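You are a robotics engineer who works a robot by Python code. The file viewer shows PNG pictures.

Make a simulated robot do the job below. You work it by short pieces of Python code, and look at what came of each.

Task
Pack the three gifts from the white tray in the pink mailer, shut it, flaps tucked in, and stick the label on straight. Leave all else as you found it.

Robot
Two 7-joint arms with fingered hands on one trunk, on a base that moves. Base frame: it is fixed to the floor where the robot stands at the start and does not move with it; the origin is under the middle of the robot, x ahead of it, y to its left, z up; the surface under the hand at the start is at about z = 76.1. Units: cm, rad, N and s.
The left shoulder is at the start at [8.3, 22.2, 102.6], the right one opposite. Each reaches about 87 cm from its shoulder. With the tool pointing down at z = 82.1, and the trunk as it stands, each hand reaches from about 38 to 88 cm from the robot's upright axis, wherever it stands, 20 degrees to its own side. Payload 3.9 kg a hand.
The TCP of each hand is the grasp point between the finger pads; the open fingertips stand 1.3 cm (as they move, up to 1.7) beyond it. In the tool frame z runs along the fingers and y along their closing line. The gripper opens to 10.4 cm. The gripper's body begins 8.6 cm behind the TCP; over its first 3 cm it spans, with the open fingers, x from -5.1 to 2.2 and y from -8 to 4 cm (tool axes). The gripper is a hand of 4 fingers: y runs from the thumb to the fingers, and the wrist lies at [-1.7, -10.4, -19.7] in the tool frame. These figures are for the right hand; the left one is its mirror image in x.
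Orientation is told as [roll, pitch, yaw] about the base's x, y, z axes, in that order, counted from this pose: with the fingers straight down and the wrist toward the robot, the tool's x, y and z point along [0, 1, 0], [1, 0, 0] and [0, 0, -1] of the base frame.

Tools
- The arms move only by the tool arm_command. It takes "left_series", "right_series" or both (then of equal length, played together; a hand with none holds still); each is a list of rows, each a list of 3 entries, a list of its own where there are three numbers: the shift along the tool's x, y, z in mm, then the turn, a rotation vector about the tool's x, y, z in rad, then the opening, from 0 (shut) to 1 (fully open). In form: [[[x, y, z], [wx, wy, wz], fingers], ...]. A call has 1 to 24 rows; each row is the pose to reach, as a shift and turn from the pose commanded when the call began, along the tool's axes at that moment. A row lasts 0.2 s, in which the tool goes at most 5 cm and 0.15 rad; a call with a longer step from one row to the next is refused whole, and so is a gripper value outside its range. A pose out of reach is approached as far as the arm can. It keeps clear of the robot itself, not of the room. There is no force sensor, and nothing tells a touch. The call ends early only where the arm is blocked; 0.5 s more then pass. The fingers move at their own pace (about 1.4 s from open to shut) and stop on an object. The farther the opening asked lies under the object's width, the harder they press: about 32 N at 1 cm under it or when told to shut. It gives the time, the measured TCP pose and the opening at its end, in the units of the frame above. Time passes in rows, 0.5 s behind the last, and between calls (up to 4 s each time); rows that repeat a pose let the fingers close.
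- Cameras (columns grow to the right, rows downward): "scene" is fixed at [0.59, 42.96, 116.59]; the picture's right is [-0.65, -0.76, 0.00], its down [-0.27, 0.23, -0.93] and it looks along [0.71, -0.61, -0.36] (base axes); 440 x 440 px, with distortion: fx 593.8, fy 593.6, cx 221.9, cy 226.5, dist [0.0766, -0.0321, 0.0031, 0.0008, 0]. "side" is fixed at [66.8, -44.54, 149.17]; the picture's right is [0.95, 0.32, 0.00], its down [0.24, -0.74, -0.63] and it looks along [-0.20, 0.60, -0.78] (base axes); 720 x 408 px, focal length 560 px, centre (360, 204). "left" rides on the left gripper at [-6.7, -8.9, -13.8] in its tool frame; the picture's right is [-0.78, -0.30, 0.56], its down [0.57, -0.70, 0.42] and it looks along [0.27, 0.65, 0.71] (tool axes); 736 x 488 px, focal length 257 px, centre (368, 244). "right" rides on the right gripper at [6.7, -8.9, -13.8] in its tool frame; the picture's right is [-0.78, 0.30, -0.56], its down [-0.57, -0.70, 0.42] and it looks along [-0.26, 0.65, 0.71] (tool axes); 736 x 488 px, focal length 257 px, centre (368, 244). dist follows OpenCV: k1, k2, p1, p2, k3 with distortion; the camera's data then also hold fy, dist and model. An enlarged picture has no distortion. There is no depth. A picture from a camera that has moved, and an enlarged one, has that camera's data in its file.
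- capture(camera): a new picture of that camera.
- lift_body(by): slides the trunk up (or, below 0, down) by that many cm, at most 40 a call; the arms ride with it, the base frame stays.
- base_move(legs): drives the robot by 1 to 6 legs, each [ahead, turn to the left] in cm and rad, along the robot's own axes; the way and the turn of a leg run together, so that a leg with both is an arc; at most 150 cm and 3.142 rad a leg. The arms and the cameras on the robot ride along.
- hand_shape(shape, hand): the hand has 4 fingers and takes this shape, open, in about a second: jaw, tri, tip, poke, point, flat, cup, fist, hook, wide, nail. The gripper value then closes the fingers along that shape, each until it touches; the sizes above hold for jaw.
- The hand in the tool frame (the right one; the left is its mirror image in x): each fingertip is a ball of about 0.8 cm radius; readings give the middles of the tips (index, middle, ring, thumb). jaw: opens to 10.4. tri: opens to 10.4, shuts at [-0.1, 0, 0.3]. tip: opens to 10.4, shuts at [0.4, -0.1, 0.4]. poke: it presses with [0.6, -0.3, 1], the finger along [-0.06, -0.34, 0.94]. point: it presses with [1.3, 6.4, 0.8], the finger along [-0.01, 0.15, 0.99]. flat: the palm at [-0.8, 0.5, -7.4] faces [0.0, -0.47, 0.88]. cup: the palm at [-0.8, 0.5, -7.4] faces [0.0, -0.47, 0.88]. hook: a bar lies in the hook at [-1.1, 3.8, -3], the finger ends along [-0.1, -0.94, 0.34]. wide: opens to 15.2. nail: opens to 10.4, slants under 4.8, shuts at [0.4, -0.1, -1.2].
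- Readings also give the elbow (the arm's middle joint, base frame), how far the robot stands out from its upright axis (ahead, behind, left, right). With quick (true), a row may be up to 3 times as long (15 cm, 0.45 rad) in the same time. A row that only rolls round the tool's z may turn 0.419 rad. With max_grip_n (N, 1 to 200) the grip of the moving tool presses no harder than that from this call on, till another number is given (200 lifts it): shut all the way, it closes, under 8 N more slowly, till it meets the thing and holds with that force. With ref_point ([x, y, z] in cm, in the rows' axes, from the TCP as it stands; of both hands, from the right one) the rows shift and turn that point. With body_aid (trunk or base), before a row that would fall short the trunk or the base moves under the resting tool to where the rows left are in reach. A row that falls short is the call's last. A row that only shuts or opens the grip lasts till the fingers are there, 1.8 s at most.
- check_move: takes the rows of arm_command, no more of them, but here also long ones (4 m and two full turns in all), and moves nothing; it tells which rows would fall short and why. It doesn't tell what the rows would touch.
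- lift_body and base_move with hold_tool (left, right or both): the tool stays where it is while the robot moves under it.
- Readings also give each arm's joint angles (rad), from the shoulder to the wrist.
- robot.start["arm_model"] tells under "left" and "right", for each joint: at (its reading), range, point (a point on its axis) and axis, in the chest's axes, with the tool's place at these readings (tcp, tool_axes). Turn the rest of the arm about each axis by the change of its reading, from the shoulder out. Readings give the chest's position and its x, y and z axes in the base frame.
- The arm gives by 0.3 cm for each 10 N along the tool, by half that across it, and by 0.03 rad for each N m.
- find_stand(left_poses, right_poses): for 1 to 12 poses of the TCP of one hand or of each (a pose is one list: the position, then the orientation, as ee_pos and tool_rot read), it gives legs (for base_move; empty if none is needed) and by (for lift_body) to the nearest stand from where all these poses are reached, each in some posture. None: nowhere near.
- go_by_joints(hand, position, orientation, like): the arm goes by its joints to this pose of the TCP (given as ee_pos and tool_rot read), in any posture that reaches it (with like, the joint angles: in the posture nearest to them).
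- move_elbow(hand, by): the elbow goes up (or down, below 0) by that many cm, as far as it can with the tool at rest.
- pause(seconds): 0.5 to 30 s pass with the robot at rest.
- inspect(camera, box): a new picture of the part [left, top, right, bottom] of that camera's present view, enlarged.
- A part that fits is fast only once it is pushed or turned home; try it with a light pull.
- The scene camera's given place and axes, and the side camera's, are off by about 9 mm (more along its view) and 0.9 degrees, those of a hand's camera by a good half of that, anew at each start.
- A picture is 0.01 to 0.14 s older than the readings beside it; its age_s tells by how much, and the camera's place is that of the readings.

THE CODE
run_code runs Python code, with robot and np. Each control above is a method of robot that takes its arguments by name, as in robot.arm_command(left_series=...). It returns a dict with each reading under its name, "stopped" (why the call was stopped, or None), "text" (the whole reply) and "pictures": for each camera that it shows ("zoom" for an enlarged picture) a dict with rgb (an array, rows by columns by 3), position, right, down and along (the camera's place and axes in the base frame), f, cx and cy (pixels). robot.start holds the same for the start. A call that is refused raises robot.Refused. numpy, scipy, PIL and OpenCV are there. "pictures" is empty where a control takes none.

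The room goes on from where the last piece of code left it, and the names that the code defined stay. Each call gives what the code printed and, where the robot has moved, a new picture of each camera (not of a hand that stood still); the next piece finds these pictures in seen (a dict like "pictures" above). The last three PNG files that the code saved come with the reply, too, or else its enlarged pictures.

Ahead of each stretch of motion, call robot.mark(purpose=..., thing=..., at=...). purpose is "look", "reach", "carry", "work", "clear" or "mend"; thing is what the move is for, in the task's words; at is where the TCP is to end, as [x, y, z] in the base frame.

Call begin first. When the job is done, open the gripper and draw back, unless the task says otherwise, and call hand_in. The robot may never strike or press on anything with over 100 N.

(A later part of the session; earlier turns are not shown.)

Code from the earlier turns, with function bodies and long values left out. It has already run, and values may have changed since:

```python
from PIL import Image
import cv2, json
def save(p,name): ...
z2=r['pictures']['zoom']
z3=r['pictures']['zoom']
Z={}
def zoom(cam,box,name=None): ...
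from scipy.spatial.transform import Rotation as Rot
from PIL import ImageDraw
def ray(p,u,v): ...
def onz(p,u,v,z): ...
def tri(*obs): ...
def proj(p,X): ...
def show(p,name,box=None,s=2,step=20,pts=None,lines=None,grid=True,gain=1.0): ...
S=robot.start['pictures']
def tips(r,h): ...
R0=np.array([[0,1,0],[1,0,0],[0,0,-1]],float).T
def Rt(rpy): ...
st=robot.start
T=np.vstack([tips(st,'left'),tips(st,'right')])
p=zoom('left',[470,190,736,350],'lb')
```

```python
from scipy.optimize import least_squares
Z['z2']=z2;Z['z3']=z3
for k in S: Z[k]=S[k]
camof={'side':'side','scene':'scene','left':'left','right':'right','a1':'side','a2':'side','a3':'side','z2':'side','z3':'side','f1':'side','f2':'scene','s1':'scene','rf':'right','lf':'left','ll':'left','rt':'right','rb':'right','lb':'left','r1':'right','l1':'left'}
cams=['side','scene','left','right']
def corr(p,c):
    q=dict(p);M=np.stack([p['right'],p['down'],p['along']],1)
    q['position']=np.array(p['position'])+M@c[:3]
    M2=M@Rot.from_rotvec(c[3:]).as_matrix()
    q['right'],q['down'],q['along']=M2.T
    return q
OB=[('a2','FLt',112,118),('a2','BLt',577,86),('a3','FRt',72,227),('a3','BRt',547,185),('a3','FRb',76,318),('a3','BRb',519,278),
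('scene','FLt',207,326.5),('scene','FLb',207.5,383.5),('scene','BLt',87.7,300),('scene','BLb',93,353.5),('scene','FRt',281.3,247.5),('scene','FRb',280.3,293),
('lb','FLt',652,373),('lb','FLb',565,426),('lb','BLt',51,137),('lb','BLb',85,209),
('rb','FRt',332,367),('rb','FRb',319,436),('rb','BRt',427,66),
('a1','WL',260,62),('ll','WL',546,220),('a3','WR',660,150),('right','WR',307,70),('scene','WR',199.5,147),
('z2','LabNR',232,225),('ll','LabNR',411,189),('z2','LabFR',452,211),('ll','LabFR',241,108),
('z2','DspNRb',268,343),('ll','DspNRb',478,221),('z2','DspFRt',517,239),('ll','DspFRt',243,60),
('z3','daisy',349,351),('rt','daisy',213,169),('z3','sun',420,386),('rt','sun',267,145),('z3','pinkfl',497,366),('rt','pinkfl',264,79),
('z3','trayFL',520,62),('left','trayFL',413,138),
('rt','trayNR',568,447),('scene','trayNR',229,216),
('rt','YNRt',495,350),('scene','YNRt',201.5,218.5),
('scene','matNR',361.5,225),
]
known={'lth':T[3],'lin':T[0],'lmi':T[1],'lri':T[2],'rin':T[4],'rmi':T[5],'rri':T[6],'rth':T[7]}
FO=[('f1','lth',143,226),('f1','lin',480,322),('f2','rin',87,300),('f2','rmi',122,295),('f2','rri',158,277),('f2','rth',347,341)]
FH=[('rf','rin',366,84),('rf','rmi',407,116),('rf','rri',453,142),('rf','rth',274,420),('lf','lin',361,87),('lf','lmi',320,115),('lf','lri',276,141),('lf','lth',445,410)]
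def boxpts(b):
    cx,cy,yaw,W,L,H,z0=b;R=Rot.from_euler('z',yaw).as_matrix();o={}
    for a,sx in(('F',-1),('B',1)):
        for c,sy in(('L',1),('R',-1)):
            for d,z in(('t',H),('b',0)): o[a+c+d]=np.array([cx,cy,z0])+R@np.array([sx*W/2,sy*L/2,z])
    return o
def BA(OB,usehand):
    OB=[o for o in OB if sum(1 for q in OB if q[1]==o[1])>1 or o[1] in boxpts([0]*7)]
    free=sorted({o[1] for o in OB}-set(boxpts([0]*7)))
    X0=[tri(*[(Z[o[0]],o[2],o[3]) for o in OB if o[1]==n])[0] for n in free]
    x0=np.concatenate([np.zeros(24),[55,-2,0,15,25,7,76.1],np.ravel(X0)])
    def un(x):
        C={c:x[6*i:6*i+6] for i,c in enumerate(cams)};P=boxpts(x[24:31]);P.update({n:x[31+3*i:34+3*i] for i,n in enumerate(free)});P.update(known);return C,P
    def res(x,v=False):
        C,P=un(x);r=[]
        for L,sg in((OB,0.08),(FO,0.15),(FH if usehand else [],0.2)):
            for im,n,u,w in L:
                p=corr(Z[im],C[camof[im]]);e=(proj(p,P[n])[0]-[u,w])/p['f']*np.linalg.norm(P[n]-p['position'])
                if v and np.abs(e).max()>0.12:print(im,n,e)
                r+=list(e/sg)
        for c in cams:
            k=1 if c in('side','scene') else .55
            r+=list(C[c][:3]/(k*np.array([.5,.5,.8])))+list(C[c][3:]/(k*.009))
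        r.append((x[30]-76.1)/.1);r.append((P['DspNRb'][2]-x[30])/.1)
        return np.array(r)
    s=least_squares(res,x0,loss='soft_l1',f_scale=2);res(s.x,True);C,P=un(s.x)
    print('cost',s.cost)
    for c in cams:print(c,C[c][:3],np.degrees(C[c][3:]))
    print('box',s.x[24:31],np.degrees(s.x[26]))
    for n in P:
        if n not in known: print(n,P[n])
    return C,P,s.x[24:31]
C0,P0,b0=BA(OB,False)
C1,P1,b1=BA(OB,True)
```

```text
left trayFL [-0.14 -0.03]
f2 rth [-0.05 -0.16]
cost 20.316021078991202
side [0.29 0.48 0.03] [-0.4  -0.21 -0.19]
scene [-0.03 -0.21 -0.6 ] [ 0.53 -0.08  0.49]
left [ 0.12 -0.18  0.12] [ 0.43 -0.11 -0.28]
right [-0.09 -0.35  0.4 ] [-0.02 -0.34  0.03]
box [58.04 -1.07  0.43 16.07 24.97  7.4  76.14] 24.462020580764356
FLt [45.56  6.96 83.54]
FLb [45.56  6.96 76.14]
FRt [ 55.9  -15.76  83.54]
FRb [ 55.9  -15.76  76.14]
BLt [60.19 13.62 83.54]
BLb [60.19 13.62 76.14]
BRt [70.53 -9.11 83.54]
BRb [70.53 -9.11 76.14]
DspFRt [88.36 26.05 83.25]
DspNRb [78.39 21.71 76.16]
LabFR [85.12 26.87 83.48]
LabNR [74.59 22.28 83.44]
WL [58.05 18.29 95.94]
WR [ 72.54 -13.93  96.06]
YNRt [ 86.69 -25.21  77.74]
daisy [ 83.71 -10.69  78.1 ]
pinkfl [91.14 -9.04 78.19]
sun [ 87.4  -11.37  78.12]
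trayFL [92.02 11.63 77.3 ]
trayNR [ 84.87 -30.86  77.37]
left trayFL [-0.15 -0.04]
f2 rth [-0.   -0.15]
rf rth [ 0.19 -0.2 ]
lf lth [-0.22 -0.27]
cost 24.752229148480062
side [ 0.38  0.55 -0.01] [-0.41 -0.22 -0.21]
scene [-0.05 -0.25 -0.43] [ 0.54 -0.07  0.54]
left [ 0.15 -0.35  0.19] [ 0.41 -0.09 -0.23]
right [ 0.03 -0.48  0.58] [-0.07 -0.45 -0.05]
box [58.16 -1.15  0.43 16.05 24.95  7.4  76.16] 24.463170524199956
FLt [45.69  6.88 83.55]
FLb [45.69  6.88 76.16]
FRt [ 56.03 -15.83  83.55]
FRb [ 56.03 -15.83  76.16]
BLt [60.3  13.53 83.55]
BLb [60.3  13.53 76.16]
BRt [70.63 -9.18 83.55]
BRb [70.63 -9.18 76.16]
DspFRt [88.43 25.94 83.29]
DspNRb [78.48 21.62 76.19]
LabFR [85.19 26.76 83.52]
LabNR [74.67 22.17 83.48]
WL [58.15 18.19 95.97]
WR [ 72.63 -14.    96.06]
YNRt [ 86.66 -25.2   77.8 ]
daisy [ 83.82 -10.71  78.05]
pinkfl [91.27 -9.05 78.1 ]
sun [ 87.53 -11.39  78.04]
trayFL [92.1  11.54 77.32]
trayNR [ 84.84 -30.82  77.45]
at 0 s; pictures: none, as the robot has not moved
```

```python
CAL={c:(C0[c]+C1[c])/2 for c in cams}
bx=(b0+b1)/2; print(bx)
BO=np.array([bx[0],bx[1],0]); BY=bx[2]; RB=Rot.from_euler('z',BY).as_matrix()
def toB(X): return (np.array(X)-BO)@RB
def frB(X): return np.array(X,float)@RB.T+BO
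def cz(n): return corr(Z[n],CAL[camof[n]])
def cc(cam,p=None): return corr(seen[cam] if p is None else p,CAL[cam])
for n in P0: 
    if n not in known: print(n,toB((P0[n]+P1[n])/2))
def onplane(p,u,v,pt,nrm):
    o,d=ray(p,u,v);return o+d*((np.array(pt)-o)@nrm)/(d@nrm)
print('lid corner L',toB(tri((cz('a1'),289,106),(cz('left'),453,117))[0]))
print('lid corner R',toB(tri((cz('side'),493.5,251),(cz('scene'),179,139),(cz('right'),246,1))[0]))
def ortho(p,z,ur,vr,s=10):
    uu,vv=np.meshgrid(np.arange(ur[1],ur[0],-1/s),np.arange(vr[1],vr[0],-1/s),indexing='ij')
    X=frB(np.stack([uu.ravel(),vv.ravel(),np.full(uu.size,z)],1));q=proj(p,X).astype(np.float32)
    q[((X-p['position'])@p['along'])<1]=-10
    im=cv2.remap(p['rgb'],q[:,0].reshape(uu.shape)-.5,q[:,1].reshape(uu.shape)-.5,cv2.INTER_CUBIC)
    im=Image.fromarray(im);d=ImageDraw.Draw(im,'RGBA');g=5 if s<20 else (2 if s<40 else 1)
    for a in range(int(np.ceil(ur[0]/g)*g),int(ur[1]),g):
        y=(ur[1]-a)*s;d.line([0,y,im.width,y],fill=(0,255,255,70));d.text((1,y),str(a),fill=(255,255,0))
    for a in range(int(np.ceil(vr[0]/g)*g),int(vr[1]),g):
        x=(vr[1]-a)*s;d.line([x,0,x,im.height],fill=(0,255,255,70));d.text((x+1,1),str(a),fill=(255,255,0))
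    return im
ortho(cz('side'),76.15,(-20,45),(-45,50),11).save('a.png')
ortho(cz('right'),76.15,(-20,45),(-55,30),11).save('b.png')
ortho(cz('left'),76.15,(-20,45),(-25,60),11).save('c.png')
print(toB([0,0,0]))
```

```text
[58.1  -1.11  0.43 16.06 24.96  7.4  76.15]
FLt [-8.03 12.48 83.55]
FLb [-8.03 12.48 76.15]
FRt [ -8.03 -12.48  83.55]
FRb [ -8.03 -12.48  76.15]
BLt [ 8.03 12.48 83.55]
BLb [ 8.03 12.48 76.15]
BRt [  8.03 -12.48  83.55]
BRb [  8.03 -12.48  76.15]
DspFRt [38.8  12.13 83.27]
DspNRb [27.94 12.31 76.18]
LabFR [36.18 14.22 83.5 ]
LabNR [24.71 14.4  83.46]
WL [ 8.01 17.62 95.95]
WR [  7.86 -17.7   96.06]
YNRt [ 16.03 -33.76  77.77]
daisy [ 19.39 -19.36  78.08]
pinkfl [ 26.84 -20.93  78.14]
sun [ 22.47 -21.51  78.08]
trayFL [36.17 -2.5  77.31]
trayNR [ 12.04 -38.14  77.41]
lid corner L [ 8.01 11.12 98.48]
lid corner R [  7.89 -11.32  98.53]
[-52.43  25.07   0.  ]
at 0 s; pictures: a.png, b.png, c.png
```

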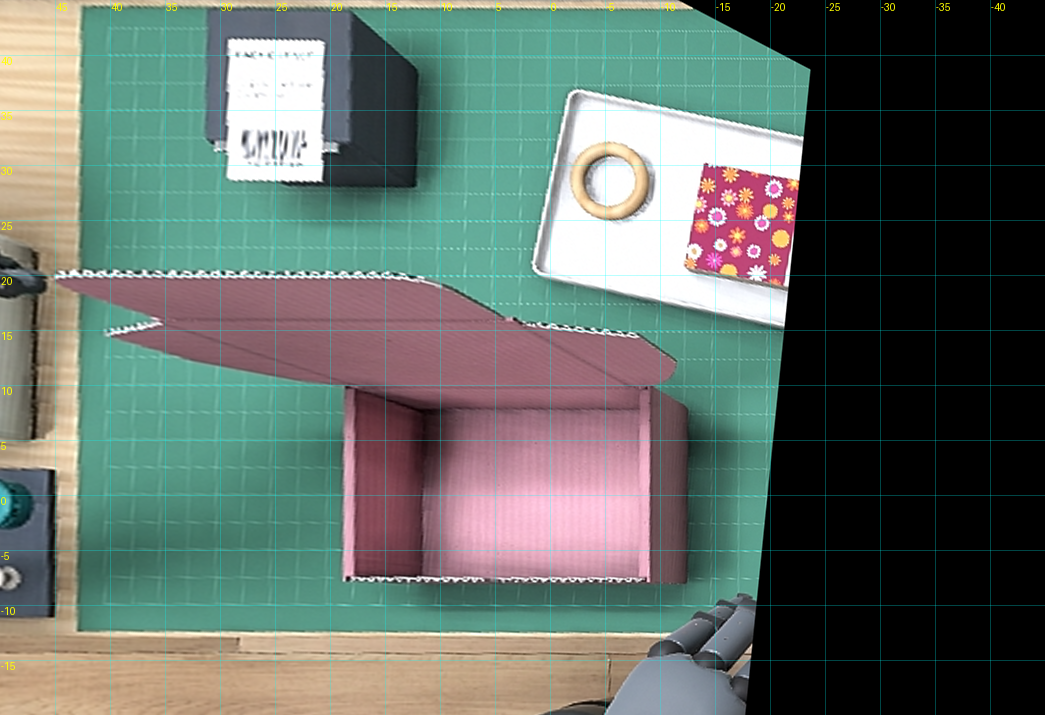

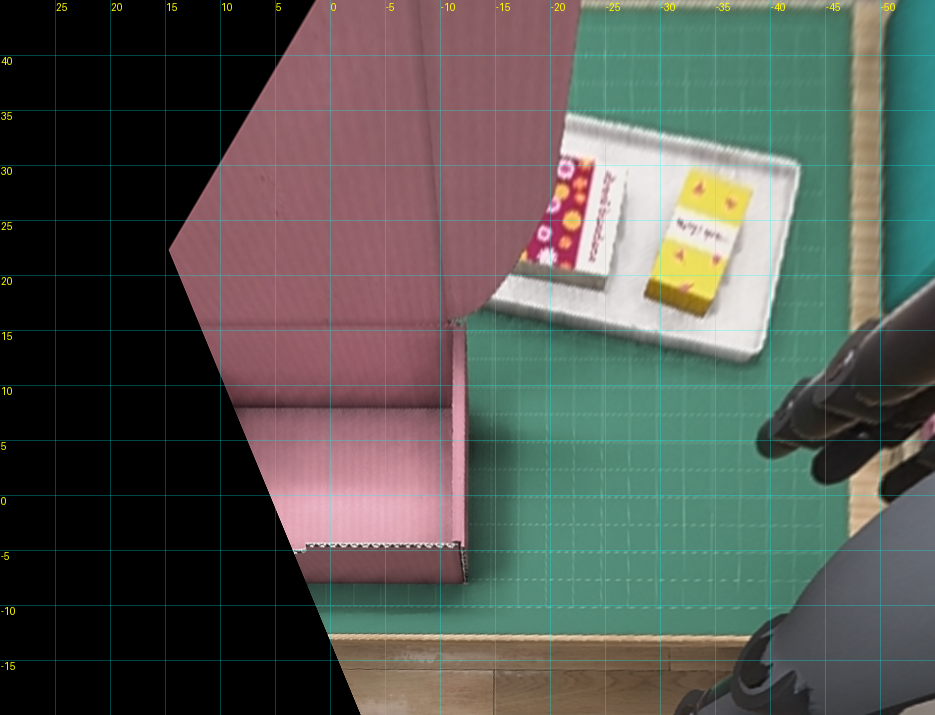

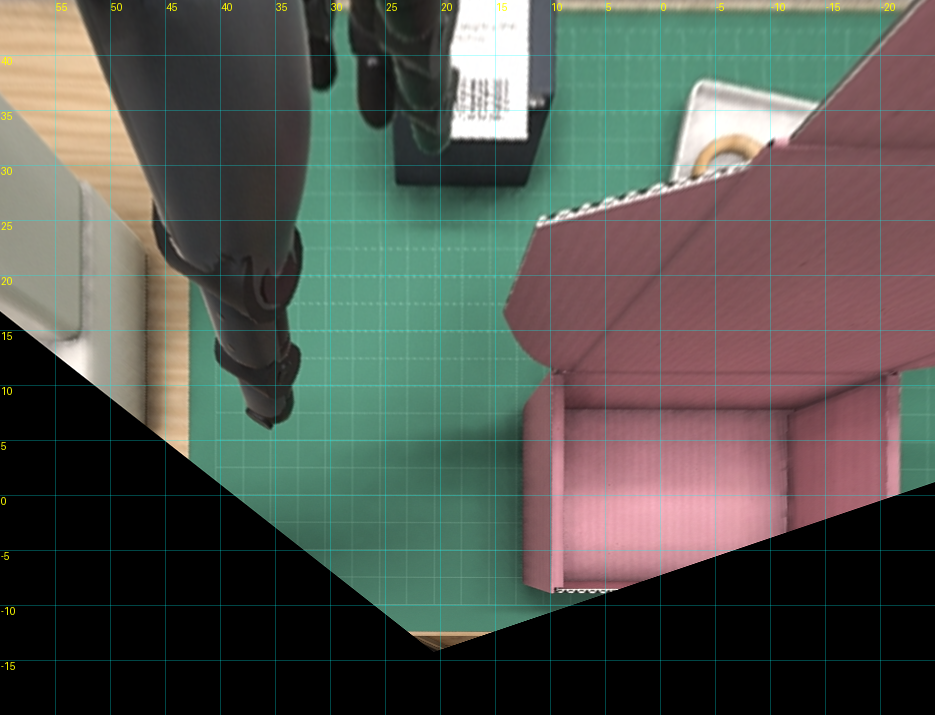

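```python
def orthoP(p,O,ex,ey,xr,yr,s=20,g=2):
    # O,ex,ey in box frame; picture right=ex, up=ey
    yy,xx=np.meshgrid(np.arange(yr[1],yr[0],-1/s),np.arange(xr[0],xr[1],1/s),indexing='ij')
    X=frB(np.array(O)+xx.ravel()[:,None]*np.array(ex)+yy.ravel()[:,None]*np.array(ey));q=proj(p,X).astype(np.float32)
    q[((X-p['position'])@p['along'])<1]=-10
    im=cv2.remap(p['rgb'],q[:,0].reshape(xx.shape)-.5,q[:,1].reshape(xx.shape)-.5,cv2.INTER_CUBIC)
    im=Image.fromarray(im);d=ImageDraw.Draw(im,'RGBA')
    for a in range(int(np.ceil(yr[0]/g)*g),int(yr[1])+1,g):
        y=(yr[1]-a)*s;d.line([0,y,im.width,y],fill=(0,255,255,70));d.text((1,y),str(a),fill=(255,255,0))
    for a in range(int(np.ceil(xr[0]/g)*g),int(xr[1])+1,g):
        x=(a-xr[0])*s;d.line([x,0,x,im.height],fill=(0,255,255,70));d.text((x+1,1),str(a),fill=(255,255,0))
    return im
orthoP(cz('s1'),[7.8,0,0],[0,-1,0],[0,0,1],(-20,20),(74,110),26).save('a.png')
orthoP(cz('l1'),[7.8,0,0],[0,-1,0],[0,0,1],(-20,20),(74,110),26).save('b.png')
orthoP(cz('right'),[7.8,0,0],[0,-1,0],[0,0,1],(-20,20),(74,110),26).save('c.png')
```

```text
at 0 s; pictures: a.png, b.png, c.png
```

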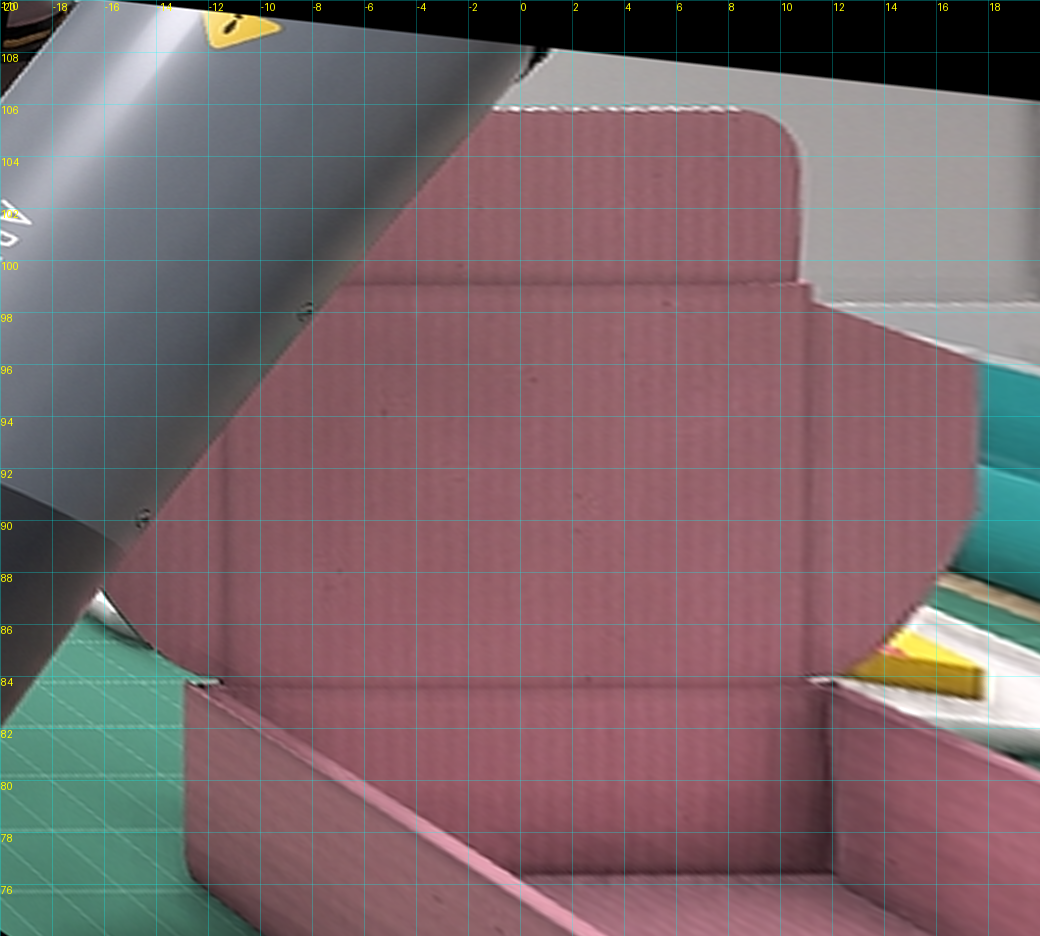

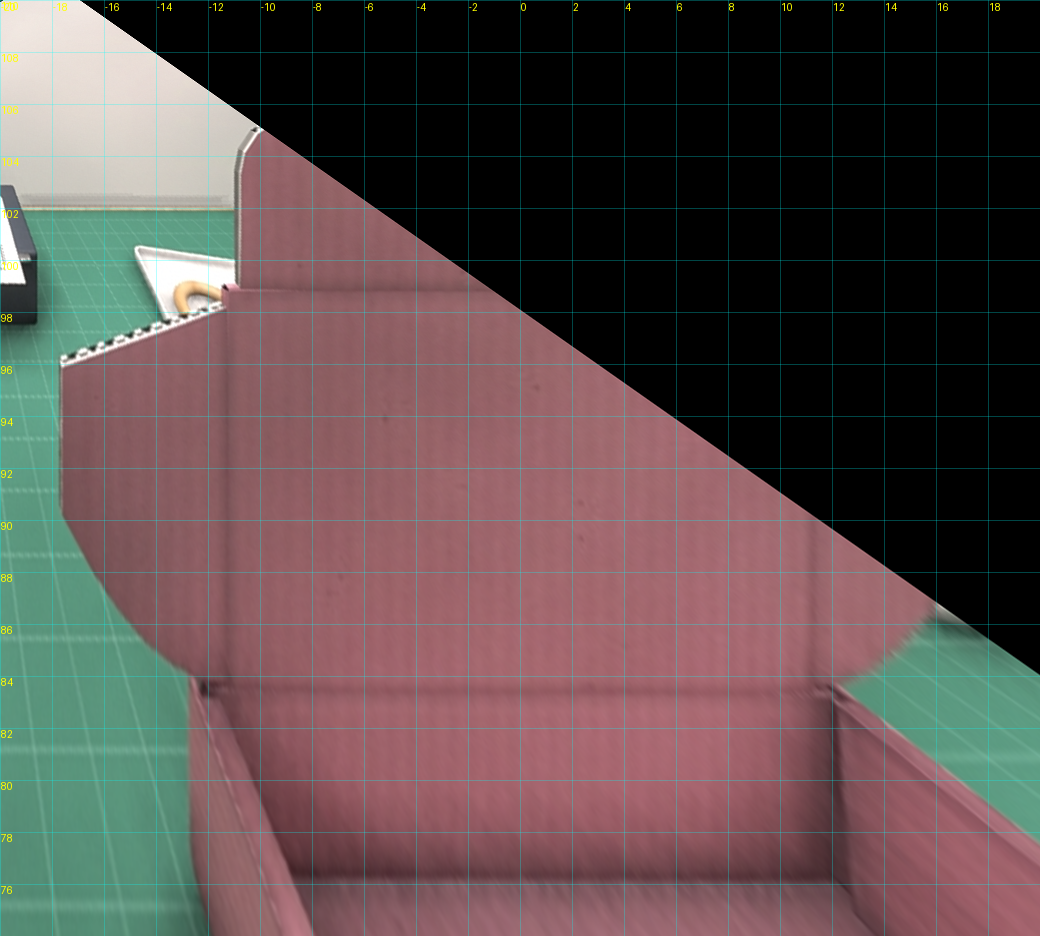

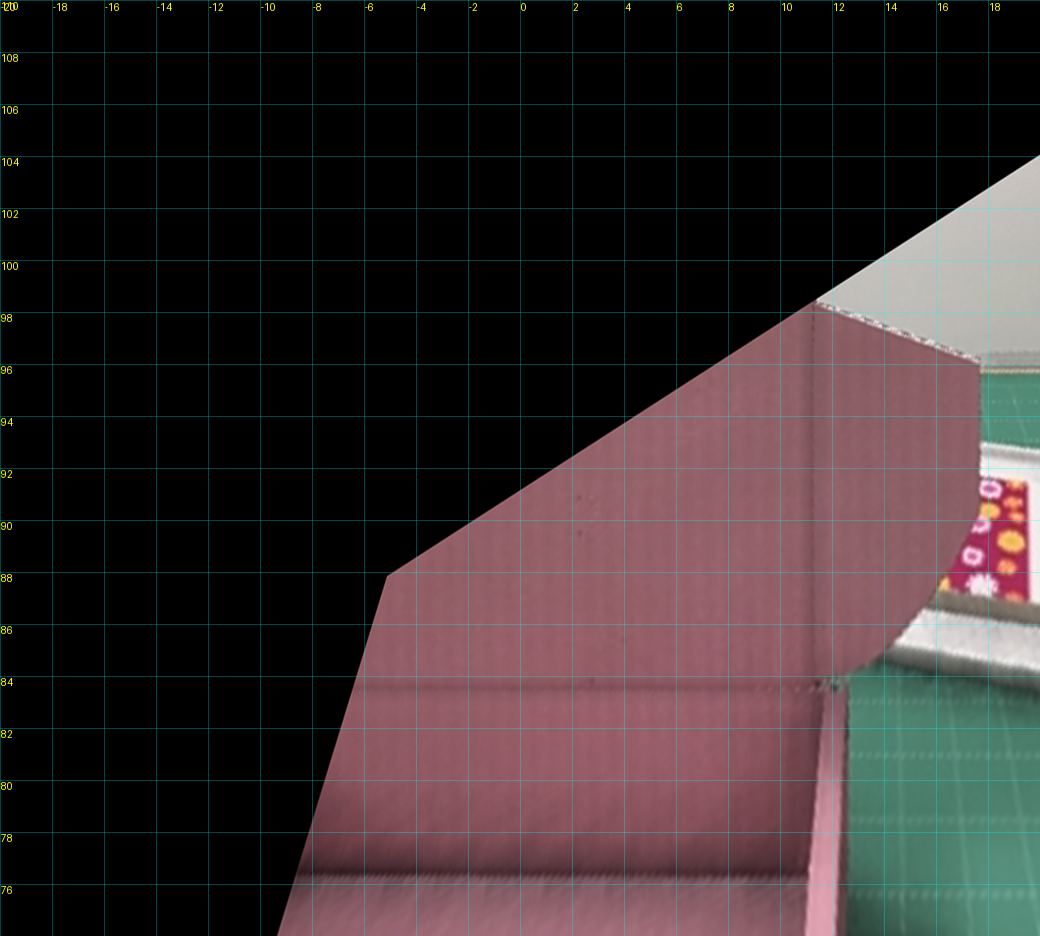

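```python
AM=robot.start['arm_model']
def fk(h,q):
    m=AM[h];R=np.eye(3);t=np.zeros(3);P=[];A=[]
    for i in range(7):
        p=R@np.array(m['point'][i])+t;a=R@np.array(m['axis'][i]);a/=np.linalg.norm(a);P.append(p);A.append(a)
        Ri=Rot.from_rotvec(a*(q[i]-m['at'][i])).as_matrix();R=Ri@R;t=Ri@(t-p)+p
    return R@np.array(m['tcp'])+t,R@np.array(m['tool_axes']).T,np.array(P),np.array(A)
# gifts
rt=cz('rt');z3c=cz('z3')
for z in (78.1,):
    print('band',[toB(onz(rt,*q,z)) for q in [(367,133),(324,244),(264,209),(315,97)]],[toB(onz(z3c,*q,z)) for q in [(321,239),(492,251),(346,400)]])
for z in (76.4,76.6): print('band bottom',toB(onz(rt,313,262,z)),toB(onz(z3c,317,249,z)))
for z in (77.8,78.1,78.4): print('yellow',z,[toB(onz(rt,*q,z)) for q in [(460,179),(547,247),(495,350),(397,279)]])
for z in (76.4,76.6): print('yellow bottom',toB(onz(rt,383,299,z)),toB(onz(rt,481,369,z)))
print('base',[toB(onz(cz('side'),*q,z)) for z in (25,30,35) for q in [(233,292),(268,320)]])
# hand skeleton
def toT(r,h,X): return (np.array(X)-np.array(r[h+'_ee_pos']))@Rt(r[h+'_tool_rot'])
f2=cz('f2');pr=np.array(st['right_ee_pos'])
for n,u,v,x in [('tip',87,300,1.2),('dip',97,270,1.2),('pip',120,215,1.2),('mcp',155,108,1.2),('back',330,0,1.2),('ttip',347,341,0),('tip',335,287,0),('tmcp',313,203,0),('tcmc',283,85,0)]:
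    print(n,toT(st,'right',onplane(f2,u,v,pr+[0,x,0],np.array([0,1,0]))))
print(robot.check_move(right_series=[[[0,100,0],[0,0,0],1]]))
ortho(cz('z3'),77.0,(18,38),(-16,4),45).save('a.png')
ortho(cz('z2'),83.48,(22,42),(8,28),45).save('b.png')
p=zoom('side',[0,130,360,408],'bd');show(p,'c.png',s=1.5,step=50)
```

```text
band [array([ 26.78, -26.28,  78.1 ]), array([ 17.77, -24.6 ,  78.1 ]), array([ 18.29, -21.75,  78.1 ]), array([ 27.48, -23.47,  78.1 ])] [array([ 19.94, -12.99,  78.1 ]), array([ 29.16, -14.64,  78.1 ]), array([ 18.38, -21.84,  78.1 ])]
band bottom [ 18.29 -24.72  76.4 ] [ 20.24 -12.83  76.4 ]
band bottom [ 18.07 -24.65  76.6 ] [ 20.15 -12.91  76.6 ]
yellow 77.8 [array([ 27.32, -31.77,  77.8 ]), array([ 25.37, -37.24,  77.8 ]), array([ 16.05, -33.76,  77.8 ]), array([ 17.94, -28.39,  77.8 ])]
yellow 78.1 [array([ 26.88, -31.61,  78.1 ]), array([ 24.95, -37.03,  78.1 ]), array([ 15.72, -33.58,  78.1 ]), array([ 17.59, -28.25,  78.1 ])]
yellow 78.4 [array([ 26.45, -31.45,  78.4 ]), array([ 24.53, -36.82,  78.4 ]), array([ 15.38, -33.39,  78.4 ]), array([ 17.24, -28.12,  78.4 ])]
yellow bottom [ 17.84 -28.32  76.4 ] [ 15.92 -33.76  76.4 ]
yellow bottom [ 17.61 -28.23  76.6 ] [ 15.71 -33.65  76.6 ]
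base [array([-34.53,  30.36,  25.  ]), array([-25.75,  21.68,  25.  ]), array([-33.53,  27.37,  30.  ]), array([-25.11,  19.04,  30.  ]), array([-32.53,  24.39,  35.  ]), array([-24.46,  16.41,  35.  ])]
tip [1.2  5.87 0.31]
dip [ 1.2   5.42 -1.03]
pip [ 1.2   4.37 -3.46]
mcp [ 1.19  2.91 -7.91]
back [  1.19  -4.79 -12.52]
ttip [ 0.   -6.06  0.18]
tip [-0.   -5.31 -1.8 ]
tmcp [-0.   -4.   -4.86]
tcmc [-0.01 -2.2  -9.15]
{'stopped': None, 'text': 'every row is in reach\nright fingertips at the last pose, as now bent (base frame): [[69.1, -27.8, 97.0], [69.2, -30.1, 96.9], [69.1, -32.5, 97.3], [57.2, -29.0, 97.2]]', 'every row is in reach': '', 'right fingertips at the last pose, as now bent (base frame)': [[69.1, -27.8, 97.0], [69.2, -30.1, 96.9], [69.1, -32.5, 97.3], [57.2, -29.0, 97.2]], 'pictures': {}}
at 0 s; pictures: scene, side, a.png, b.png, c.png
```

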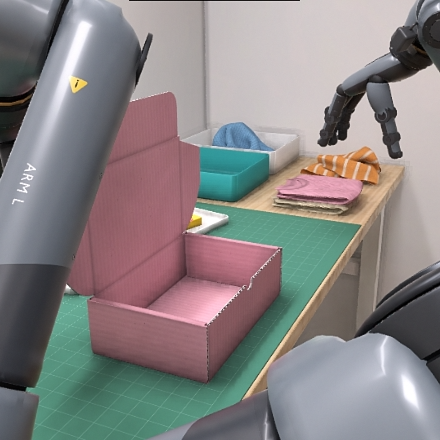

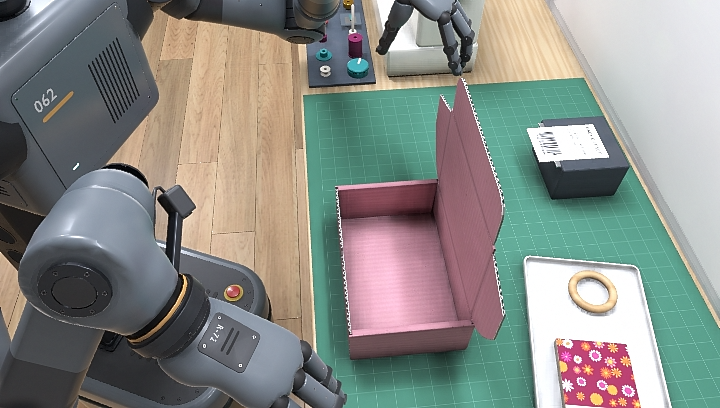

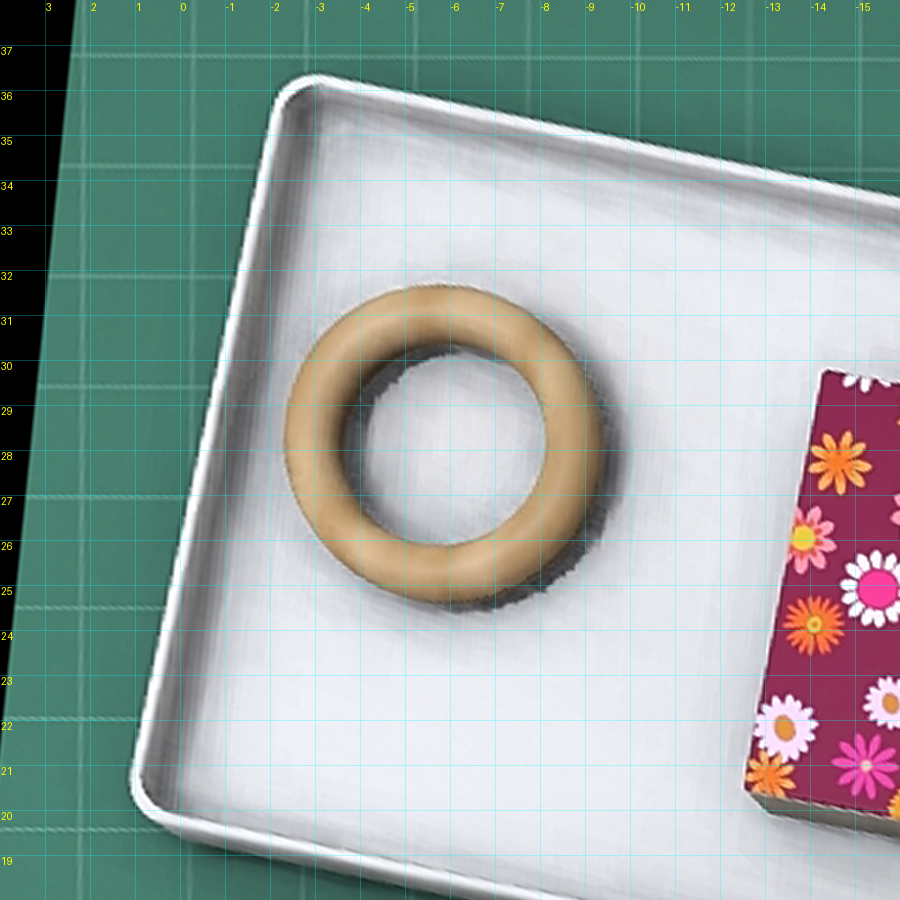

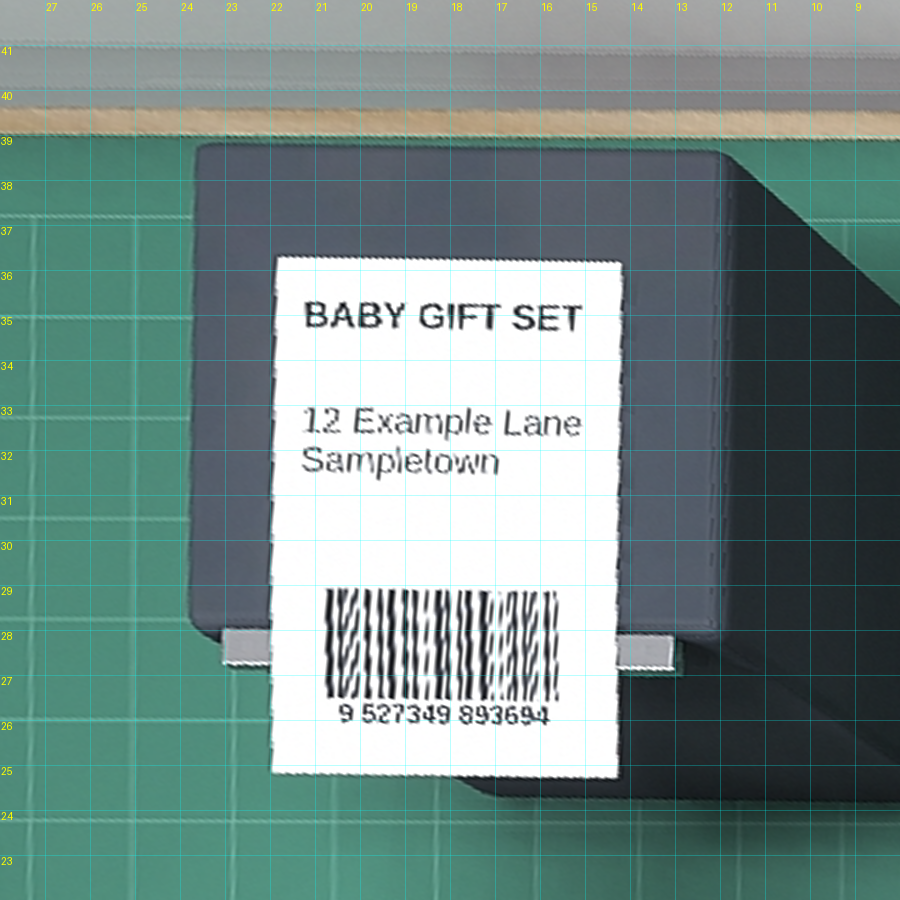

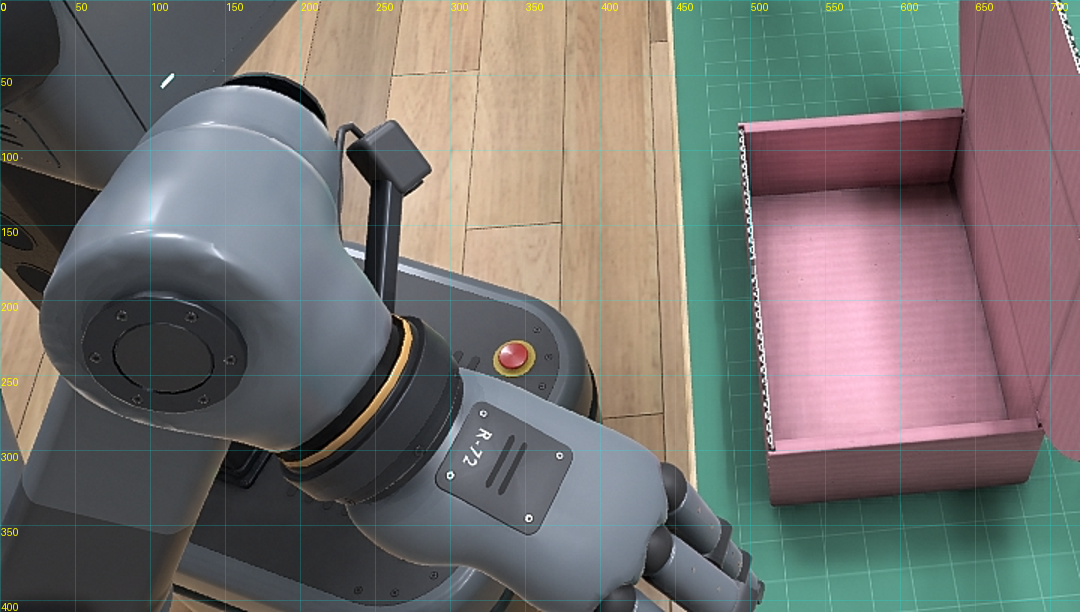

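```python
RNG=np.array(AM['right']['range'])
def rpyB(roll=0,pitch=0,yaw=0): return Rot.from_euler('xyz',np.radians([roll,pitch,yaw])).as_matrix()@R0   # tool axes in box frame
def chestT(stand):  # stand=(u,v,heading,chest z) in box frame
    return np.array([stand[0],stand[1],stand[3]]),Rot.from_euler('z',stand[2]).as_matrix()
def ik(h,p,R,q,stand,it=60,pref=None):
    t,Rc=chestT(stand);pc=(np.array(p)-t)@Rc;Rr=Rc.T@R;q=np.array(q,float)
    for k in range(it):
        x,Rx,P,A=fk(h,q);e=np.r_[(pc-x)/30,Rot.from_matrix(Rr@Rx.T).as_rotvec()]
        if np.linalg.norm(e)<2e-4 and (pref is None or k>5):break
        J=np.vstack([np.cross(A,x-P).T/30,A.T]);act=np.ones(7)
        for _ in range(3):
            Jm=J*act;Ji=Jm.T@np.linalg.inv(Jm@Jm.T+1e-4*np.eye(6));dq=Ji@e
            if pref is not None and k<5: dq+=act*((np.eye(7)-Ji@Jm)@(0.03*(pref-q)))
            bad=((q+dq<RNG[:,0])&(dq<0))|((q+dq>RNG[:,1])&(dq>0))
            if not (bad&(act>0)).any():break
            act[bad]=0
        m=np.abs(dq).max();q=np.clip(q+dq*min(1,.3/max(m,1e-9)),RNG[:,0],RNG[:,1])
    x,Rx,P,A=fk(h,q)
    return q,np.linalg.norm(pc-x)+30*np.linalg.norm(Rot.from_matrix(Rr@Rx.T).as_rotvec()),P@Rc.T+t
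def seg(a,b,r0,r1=None,n=6):
    r1=r0 if r1 is None else r1
    return np.c_[np.linspace(a,b,n),np.linspace(r0,r1,n)]
def handS(h,o=10.4):
    y=o/2+.8;k=(10.4-o)/10.4;Sp=[]
    for x,dz in((1.2-.5*k,0),(-1.1,0),(-3.5+.5*k,-.35)):
        tip=[x,y,.35+dz];dip=[x,y-.5+1.3*k,-1+dz+.2*k];pip=[x,4.4-1.0*k,-3.5+dz+.5*k];mcp=[x,2.7,-7.9]
        Sp+=[seg(tip,dip,.85,1.05,3),seg(dip,pip,1.05,1.1,3),seg(pip,mcp,1.1,1.2,4)]
    Sp+=[seg([0,-y,.2],[0,-y+.75-1.3*k,-1.8],.95,1.15,3),seg([0,-y+.75-1.3*k,-1.8],[0,-4+2*k,-4.9],1.15,1.5,3),seg([0,-4+2*k,-4.9],[0,-2.2,-9.2],1.5,2,4)]
    for x in(0.3,-3): Sp.append(seg([x,1.8,-8.5],[x,-4.5,-13],2,2.6))
    Sp+=[seg([-1.7,-6,-14],[-1.7,-10.4,-19.7],3.6,5.2,4),seg([6.7,-8.9,-13.8],[7,-9.7,-14.8],1.9,1.9,2),seg([7,-9.7,-14.8],[1.5,-7.5,-16],.8)]
    Sp=np.vstack(Sp)
    if h=='left':Sp[:,0]*=-1
    return Sp
def placeS(Sp,p,R): return np.c_[np.array(p)+Sp[:,:3]@R.T,Sp[:,3]]
def armS(P): return np.vstack([seg(P[1],P[3],6,6),seg(P[3],P[5],5.8,4.8,12)])
def dbox(Sp,lo,hi):
    d=np.maximum(np.maximum(np.array(lo)-Sp[:,:3],Sp[:,:3]-np.array(hi)),0);return (np.linalg.norm(d,axis=1)-Sp[:,3]).min()
OBST={'lid':([7.7,-11.3,76],[8.05,11.3,105.8]),'wings':([7.7,-17.7,84],[8.05,17.7,97.3]),'front':([-8.03,-12.5,76],[-7.7,12.5,83.55]),
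 'wl':([-8,11.35,76],[8,12.5,83.55]),'wr':([-8,-12.5,76],[8,-11.35,83.55]),'table':([-13,-90,70],[45,90,76.15]),'disp':([27.9,12,76],[38.8,23.9,83.4])}
def clear(Sp,skip=()):
    d={k:dbox(Sp,*v) for k,v in OBST.items() if k not in skip};k=min(d,key=d.get);return k,round(d[k],1)
q0={h:np.array(st[h+'_joint angles']) for h in('left','right')}
tests={'cloth':([21.45,-32.7,77.7],rpyB(0,0,70)),'clothP':([0,-6,77.7],rpyB(0,0,90)),'band':([23.3,-20.6,77.7],rpyB(8,0,-10.3)),'bandP':([0,2.6,77.7],rpyB(8,0,0)),'ring':([28.15,-5.85,77.7],rpyB(0,0,45)),'ring70':([28.15,-5.85,77.7],rpyB(0,0,70))}
for stand in [(-42,-6,0,117),(-40,-8,0,117),(-40,-8,0,122),(-38,-10,0,120)]:
    print(stand)
    for n,(p,R) in tests.items():
        q,e,P=ik('right',p,R,q0['right'],stand,200)
        print(' ',n,round(e,2),q,'elbow',P[3],'arm',clear(armS(P)),'hand',clear(placeS(handS('right',9.5),p,R),('table',)))
```

```text
(-42, -6, 0, 117)
  cloth 0.0 [ 0.6   0.59 -0.26  1.19  1.26 -1.36 -1.08] elbow [-15.74 -41.81  99.14] arm ('table', np.float64(16.4)) hand ('wings', np.float64(16.5))
  clothP 0.0 [ 0.41  0.65 -0.85  2.04  1.05 -1.17 -0.53] elbow [-21.33 -43.05  95.7 ] arm ('wings', np.float64(1.2)) hand ('wr', np.float64(-1.0))
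  band 0.0 [ 0.44  0.39 -0.56  1.52  0.17 -1.14  0.91] elbow [-19.61 -36.79  93.51] arm ('wings', np.float64(1.8)) hand ('wings', np.float64(1.7))
  bandP 0.0 [ 0.62  0.43 -1.4   1.96  0.01 -1.48  1.67] elbow [-16.47 -36.01  95.39] arm ('front', np.float64(8.5)) hand ('front', np.float64(1.2))
  ring 0.0 [ 0.89  0.23 -0.73  0.99  0.84 -0.91 -0.15] elbow [ -9.8  -29.09 100.81] arm ('wings', np.float64(-1.8)) hand ('lid', np.float64(6.4))
  ring70 0.0 [ 1.1   0.13 -0.64  0.57  1.26 -1.02 -0.92] elbow [ -6.96 -24.77 105.94] arm ('wings', np.float64(0.3)) hand ('wings', np.float64(8.3))
(-40, -8, 0, 117)
  cloth 0.0 [ 0.52  0.6  -0.27  1.35  1.23 -1.35 -1.  ] elbow [-15.77 -44.37  97.73] arm ('table', np.float64(15.8)) hand ('wings', np.float64(16.5))
  clothP 0.0 [ 0.38  0.61 -0.89  2.08  0.97 -1.18 -0.47] elbow [-19.92 -44.1   94.75] arm ('wings', np.float64(1.2)) hand ('wr', np.float64(-1.0))
  band 0.0 [ 0.4   0.39 -0.59  1.59  0.12 -1.18  0.96] elbow [-18.61 -38.7   92.89] arm ('wings', np.float64(2.0)) hand ('wings', np.float64(1.7))
  bandP 0.0 [ 0.65  0.38 -1.46  1.95  0.01 -1.52  1.73] elbow [-13.93 -36.35  95.3 ] arm ('front', np.float64(8.3)) hand ('front', np.float64(1.2))
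  ring 0.0 [ 0.84  0.23 -0.77  1.1   0.77 -0.93 -0.05] elbow [ -8.67 -31.47  99.7 ] arm ('wings', np.float64(-1.0)) hand ('lid', np.float64(6.4))
  ring70 0.0 [ 0.99  0.18 -0.69  0.82  1.18 -1.03 -0.75] elbow [ -6.22 -28.86 103.23] arm ('wings', np.float64(0.8)) hand ('wings', np.float64(8.3))
(-40, -8, 0, 122)
  cloth 0.01 [ 0.52  0.56 -0.32  1.21  1.24 -1.27 -1.1 ] elbow [-15.47 -43.26 102.21] arm ('table', np.float64(16.4)) hand ('wings', np.float64(16.5))
  clothP 0.0 [ 0.4   0.62 -0.99  1.97  0.97 -1.04 -0.51] elbow [-19.72 -44.26  99.96] arm ('wings', np.float64(1.2)) hand ('wr', np.float64(-1.0))
  band 0.0 [ 0.37  0.34 -0.61  1.46  0.06 -1.05  0.97] elbow [-19.41 -37.5   97.09] arm ('wings', np.float64(1.9)) hand ('wings', np.float64(1.7))
  bandP 0.0 [ 0.58  0.35 -1.48  1.82 -0.08 -1.41  1.74] elbow [-15.87 -36.04  98.78] arm ('front', np.float64(8.8)) hand ('front', np.float64(1.2))
  ring 0.0 [ 0.84  0.17 -0.8   0.93  0.8  -0.8  -0.12] elbow [ -8.92 -29.67 104.33] arm ('wings', np.float64(-0.8)) hand ('lid', np.float64(6.4))
  ring70 0.0 [ 1.12  0.03 -0.69  0.39  1.33 -0.91 -1.02] elbow [ -5.6  -23.73 110.75] arm ('wings', np.float64(2.2)) hand ('wings', np.float64(8.3))
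(-38, -10, 0, 120)
  cloth 0.0 [ 0.44  0.58 -0.31  1.41  1.2  -1.29 -0.98] elbow [-15.6  -46.21  99.24] arm ('table', np.float64(16.4)) hand ('wings', np.float64(16.5))
  clothP 0.0 [ 0.45  0.64 -1.06  2.05  0.92 -1.03 -0.38] elbow [-16.61 -46.46  98.74] arm ('wings', np.float64(1.2)) hand ('wr', np.float64(-1.0))
  band 0.0 [ 0.35  0.36 -0.65  1.58  0.04 -1.14  1.02] elbow [-18.13 -39.89  94.85] arm ('wings', np.float64(2.0)) hand ('wings', np.float64(1.7))
  bandP 0.0 [ 0.58  0.29 -1.49  1.85 -0.08 -1.5   1.74] elbow [-13.88 -36.34  96.41] arm ('front', np.float64(8.6)) hand ('front', np.float64(1.2))
  ring 0.0 [ 0.8   0.2  -0.82  1.09  0.71 -0.87  0.  ] elbow [ -7.71 -32.75 101.42] arm ('wings', np.float64(-0.3)) hand ('lid', np.float64(6.4))
  ring70 0.0 [ 0.94  0.15 -0.74  0.85  1.15 -0.97 -0.71] elbow [ -5.25 -30.46 104.64] arm ('wings', np.float64(1.9)) hand ('wings', np.float64(8.3))
at 0 s; pictures: none, as the robot has not moved
```

```python
def swivels(h,p,R,q,stand,n=(-6,-3,0,3,6,9)):
    out=[]
    q,e,P=ik(h,p,R,q,stand,200)
    for sgn in(-1,1):
        qq=q.copy()
        for k in range(8):
            x,Rx,Pc,A=fk(h,qq);J=np.vstack([np.cross(A,x-Pc).T/30,A.T]);nv=np.linalg.svd(J)[2][-1]
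            if (fk(h,qq+.01*nv)[2][3][2]-Pc[3][2])*sgn<0:nv=-nv
            qq,e2,P2=ik(h,p,R,np.clip(qq+.2*nv,RNG[:,0],RNG[:,1]),stand,50)
            if e2<.1: out.append((P2[3][2],qq.copy(),P2))
    out.append((P[3][2],q,P));out.sort(key=lambda a:a[0]);return out
for stand in [(-40,-8,0,117),(-39,-14,np.radians(10),117),(-38,-18,np.radians(15),117)]:
    print(stand)
    for yw in (55,70):
        p=[28.15,-5.85,77.7];R=rpyB(0,0,yw)
        q,e,P=ik('right',p,R,q0['right'],stand,200);print('  default',yw,round(e,2),q,P[3],clear(armS(P)))
        for z,q,P in swivels('right',p,R,q0['right'],stand)[::3]: print('     ',q,P[3],clear(armS(P)))
```

```text
(-40, -8, 0, 117)
  default 55 0.0 [ 0.88  0.22 -0.74  1.02  0.94 -0.95 -0.33] [ -7.83 -30.95 100.77] ('wings', np.float64(-0.1))
      [ 0.8  -0.07 -0.22  0.94  0.52 -1.12 -0.57] [-10.27 -24.43  98.62] ('wings', np.float64(-3.4))
      [ 0.81  0.01 -0.35  0.96  0.63 -1.09 -0.51] [ -9.81 -26.15  98.7 ] ('wings', np.float64(-2.6))
      [ 0.82  0.08 -0.48  0.98  0.74 -1.05 -0.45] [ -9.23 -27.86  99.09] ('wings', np.float64(-1.8))
      [ 0.93  0.29 -0.87  1.04  1.05 -0.89 -0.28] [ -7.04 -32.2  102.03] ('wings', np.float64(0.7))
      [ 1.12  0.43 -1.26  1.08  1.35 -0.69 -0.16] [ -4.67 -34.25 106.95] ('wings', np.float64(2.6))
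      [ 1.33  0.46 -1.64  1.08  1.69 -0.49 -0.14] [ -2.84 -33.4  112.32] ('wings', np.float64(3.9))
  default 70 0.0 [ 0.99  0.18 -0.69  0.82  1.18 -1.03 -0.75] [ -6.22 -28.86 103.23] ('wings', np.float64(0.8))
      [ 0.94 -0.   -0.29  0.76  0.82 -1.16 -0.87] [ -7.53 -25.16 101.88] ('wings', np.float64(-1.1))
      [ 0.95 -0.06 -0.15  0.73  0.7  -1.18 -0.92] [ -7.79 -23.88 101.94] ('wings', np.float64(-1.6))
      [ 0.95  0.06 -0.42  0.78  0.94 -1.12 -0.83] [ -7.18 -26.46 102.07] ('wings', np.float64(-0.5))
      [ 1.03  0.23 -0.82  0.83  1.3  -0.98 -0.73] [ -5.66 -29.83 104.17] ('wings', np.float64(1.5))
      [ 1.17  0.34 -1.2   0.85  1.68 -0.81 -0.7 ] [ -3.95 -31.27 107.94] ('wings', np.float64(3.2))
      [ 1.34  0.35 -1.56  0.81  2.1  -0.69 -0.79] [ -2.73 -30.26 111.8 ] ('wings', np.float64(4.4))
(-39, -14, np.float64(0.17453292519943295), 117)
  default 55 0.0 [ 0.74  0.34 -0.68  1.23  0.79 -0.98 -0.13] [ -5.12 -35.67  98.32] ('wings', np.float64(2.0))
      [ 0.65 -0.02 -0.2   1.16  0.42 -1.16 -0.44] [ -9.03 -27.99  95.51] ('wings', np.float64(-1.8))
      [ 0.66 -0.1  -0.07  1.14  0.32 -1.19 -0.51] [ -9.71 -25.92  95.66] ('wings', np.float64(-2.8))
      [ 0.67  0.16 -0.44  1.2   0.61 -1.09 -0.28] [ -7.26 -32.1   96.23] ('wings', np.float64(0.2))
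      [ 0.79  0.41 -0.8   1.25  0.88 -0.92 -0.06] [ -4.   -37.09  99.82] ('wings', np.float64(2.7))
      [ 0.99  0.59 -1.19  1.29  1.1  -0.71  0.12] [ -0.84 -39.46 105.5 ] ('wings', np.float64(4.5))
      [ 1.24  0.65 -1.6   1.31  1.3  -0.47  0.28] [  1.51 -38.82 111.78] ('wings', np.float64(5.9))
  default 70 0.0 [ 0.81  0.32 -0.64  1.11  1.03 -1.04 -0.52] [ -3.77 -34.62  99.9 ] ('wings', np.float64(3.1))
      [ 0.74  0.01 -0.14  1.04  0.6  -1.24 -0.75] [ -6.94 -27.8   97.43] ('wings', np.float64(-0.5))
      [ 0.74  0.09 -0.27  1.06  0.71 -1.2  -0.69] [ -6.29 -29.63  97.58] ('wings', np.float64(0.5))
      [ 0.75  0.17 -0.39  1.08  0.82 -1.15 -0.63] [ -5.53 -31.43  98.04] ('wings', np.float64(1.3))
      [ 0.86  0.39 -0.77  1.13  1.13 -0.97 -0.48] [ -2.83 -35.89 101.25] ('wings', np.float64(3.9))
      [ 1.04  0.55 -1.15  1.16  1.44 -0.76 -0.39] [ -0.16 -37.93 106.4 ] ('wings', np.float64(6.0))
      [ 1.26  0.6  -1.53  1.16  1.79 -0.56 -0.41] [  1.77 -37.16 111.92] ('wings', np.float64(7.2))
(-38, -18, np.float64(0.2617993877991494), 117)
  default 55 0.0 [ 0.68  0.37 -0.66  1.31  0.72 -0.99 -0.03] [ -3.19 -38.13  97.44] ('wings', np.float64(3.1))
      [ 0.59 -0.01 -0.2   1.24  0.36 -1.17 -0.35] [ -7.95 -30.26  94.44] ('wings', np.float64(-0.7))
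      [ 0.6  -0.1  -0.08  1.22  0.27 -1.19 -0.44] [ -8.84 -28.09  94.59] ('wings', np.float64(-1.7))
      [ 0.62  0.18 -0.43  1.27  0.55 -1.1  -0.19] [ -5.74 -34.5   95.22] ('wings', np.float64(1.5))
      [ 0.73  0.45 -0.79  1.32  0.79 -0.93  0.05] [ -1.89 -39.56  99.01] ('wings', np.float64(3.8))
      [ 0.94  0.64 -1.17  1.36  0.99 -0.72  0.27] [  1.65 -41.88 104.9 ] ('wings', np.float64(5.7))
      [ 1.2   0.71 -1.58  1.38  1.13 -0.49  0.47] [  4.15 -41.27 111.31] ('wings', np.float64(6.8))
  default 70 0.0 [ 0.75  0.36 -0.63  1.21  0.96 -1.04 -0.41] [ -1.96 -37.36  98.78] ('wings', np.float64(4.5))
      [ 0.67  0.02 -0.14  1.14  0.55 -1.24 -0.66] [ -5.99 -30.11  96.  ] ('wings', np.float64(0.7))
      [ 0.68 -0.07 -0.02  1.12  0.45 -1.27 -0.73] [ -6.72 -28.13  96.14] ('wings', np.float64(-0.3))
      [ 0.69  0.19 -0.39  1.18  0.76 -1.15 -0.53] [ -4.14 -34.    96.72] ('wings', np.float64(2.6))
      [ 0.79  0.44 -0.75  1.23  1.05 -0.97 -0.36] [ -0.83 -38.68 100.25] ('wings', np.float64(5.3))
      [ 0.98  0.61 -1.14  1.26  1.33 -0.75 -0.23] [  2.27 -40.78 105.79] ('wings', np.float64(7.3))
      [ 1.23  0.68 -1.53  1.27  1.62 -0.52 -0.19] [  4.45 -39.99 111.82] ('wings', np.float64(8.4))
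at 0 s; pictures: none, as the robot has not moved
```

```python
robot.mark(purpose='reach',thing='gifts on the white tray',at=list(np.round(frB([18.5,-33.3,112.3]),1)))
r=robot.lift_body(by=15);print(r['text'])
r=robot.base_move(legs=[[0,-1.144],[27.8,0],[19.9,1.745]]);print(r['text'])
def standof(r):
    c=toB(r['chest position']);ax=np.array(r['chest axes'])[0]
    return (c[0],c[1],np.arctan2(ax[1],ax[0])-BY,c[2])
print(standof(r))
```

```text
t: 2.4
left_ee_pos: [53.29, 24.52, 112.17]
left_tool_rot: [0.0, 0.0, -0.002]
left_opening: 10.38
left_shape: jaw
left_fingertips: [[-1.22, 5.97, 0.31], [1.19, 6.03, 0.4], [3.46, 6.0, -0.01], [0.05, -5.88, 0.11]]
left_joint angles: [0.672, 0.775, -0.072, 2.227, 0.806, -2.011, 0.696]
left_elbow: [26.97, 40.22, 103.66]
right_ee_pos: [53.19, -29.07, 112.23]
right_tool_rot: [-0.001, 0.001, 0.0]
right_opening: 10.36
right_shape: jaw
right_fingertips: [[1.18, 5.84, 0.35], [-1.08, 5.98, 0.43], [-3.49, 5.94, -0.04], [-0.02, -6.01, 0.05]]
right_joint angles: [0.614, 0.775, 0.054, 2.192, 0.812, -2.011, 0.565]
right_elbow: [25.58, -40.73, 103.13]
trunk travel left (down, up): [-62.5, 31.5]
robot x, y, heading: [-0.24, -0.07, 0.0]
stands out: [61.0, 23.5, 47.8, 48.5]
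chest position: [0.09, -0.01, 117.1]
chest axes: [[1.0, 0.0, -0.0008], [0.0, 1.0, 0.0], [0.0008, 0.0, 1.0]]
t: 11.7
left_ee_pos: [57.71, 21.59, 112.17]
left_tool_rot: [-0.001, 0.0, 0.629]
left_opening: 10.38
left_shape: jaw
left_fingertips: [[-1.22, 5.97, 0.31], [1.19, 6.03, 0.4], [3.46, 6.0, -0.01], [0.05, -5.88, 0.11]]
left_joint angles: [0.672, 0.775, -0.075, 2.225, 0.806, -2.011, 0.696]
left_elbow: [26.96, 18.6, 103.93]
right_ee_pos: [89.1, -21.61, 112.27]
right_tool_rot: [-0.001, -0.001, 0.628]
right_opening: 10.37
right_shape: jaw
right_fingertips: [[1.18, 5.84, 0.35], [-1.08, 5.98, 0.43], [-3.49, 5.94, -0.04], [-0.02, -6.01, 0.05]]
right_joint angles: [0.616, 0.775, 0.054, 2.19, 0.812, -2.011, 0.565]
right_elbow: [73.44, -47.52, 103.02]
trunk travel left (down, up): [-62.4, 31.6]
robot x, y, heading: [28.71, -29.55, 0.631]
stands out: [61.0, 23.5, 47.8, 48.5]
chest position: [28.99, -29.45, 117.15]
chest axes: [[0.8089, 0.5879, -0.0005], [-0.5879, 0.8089, -0.0003], [0.0002, 0.0005, 1.0]]
cut short: leg 3
(np.float64(-38.23515593593653), np.float64(-13.737626162859614), np.float64(0.20152729955187165), np.float64(117.14999999999999))
at 12 s; pictures: scene, right, left, side
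```

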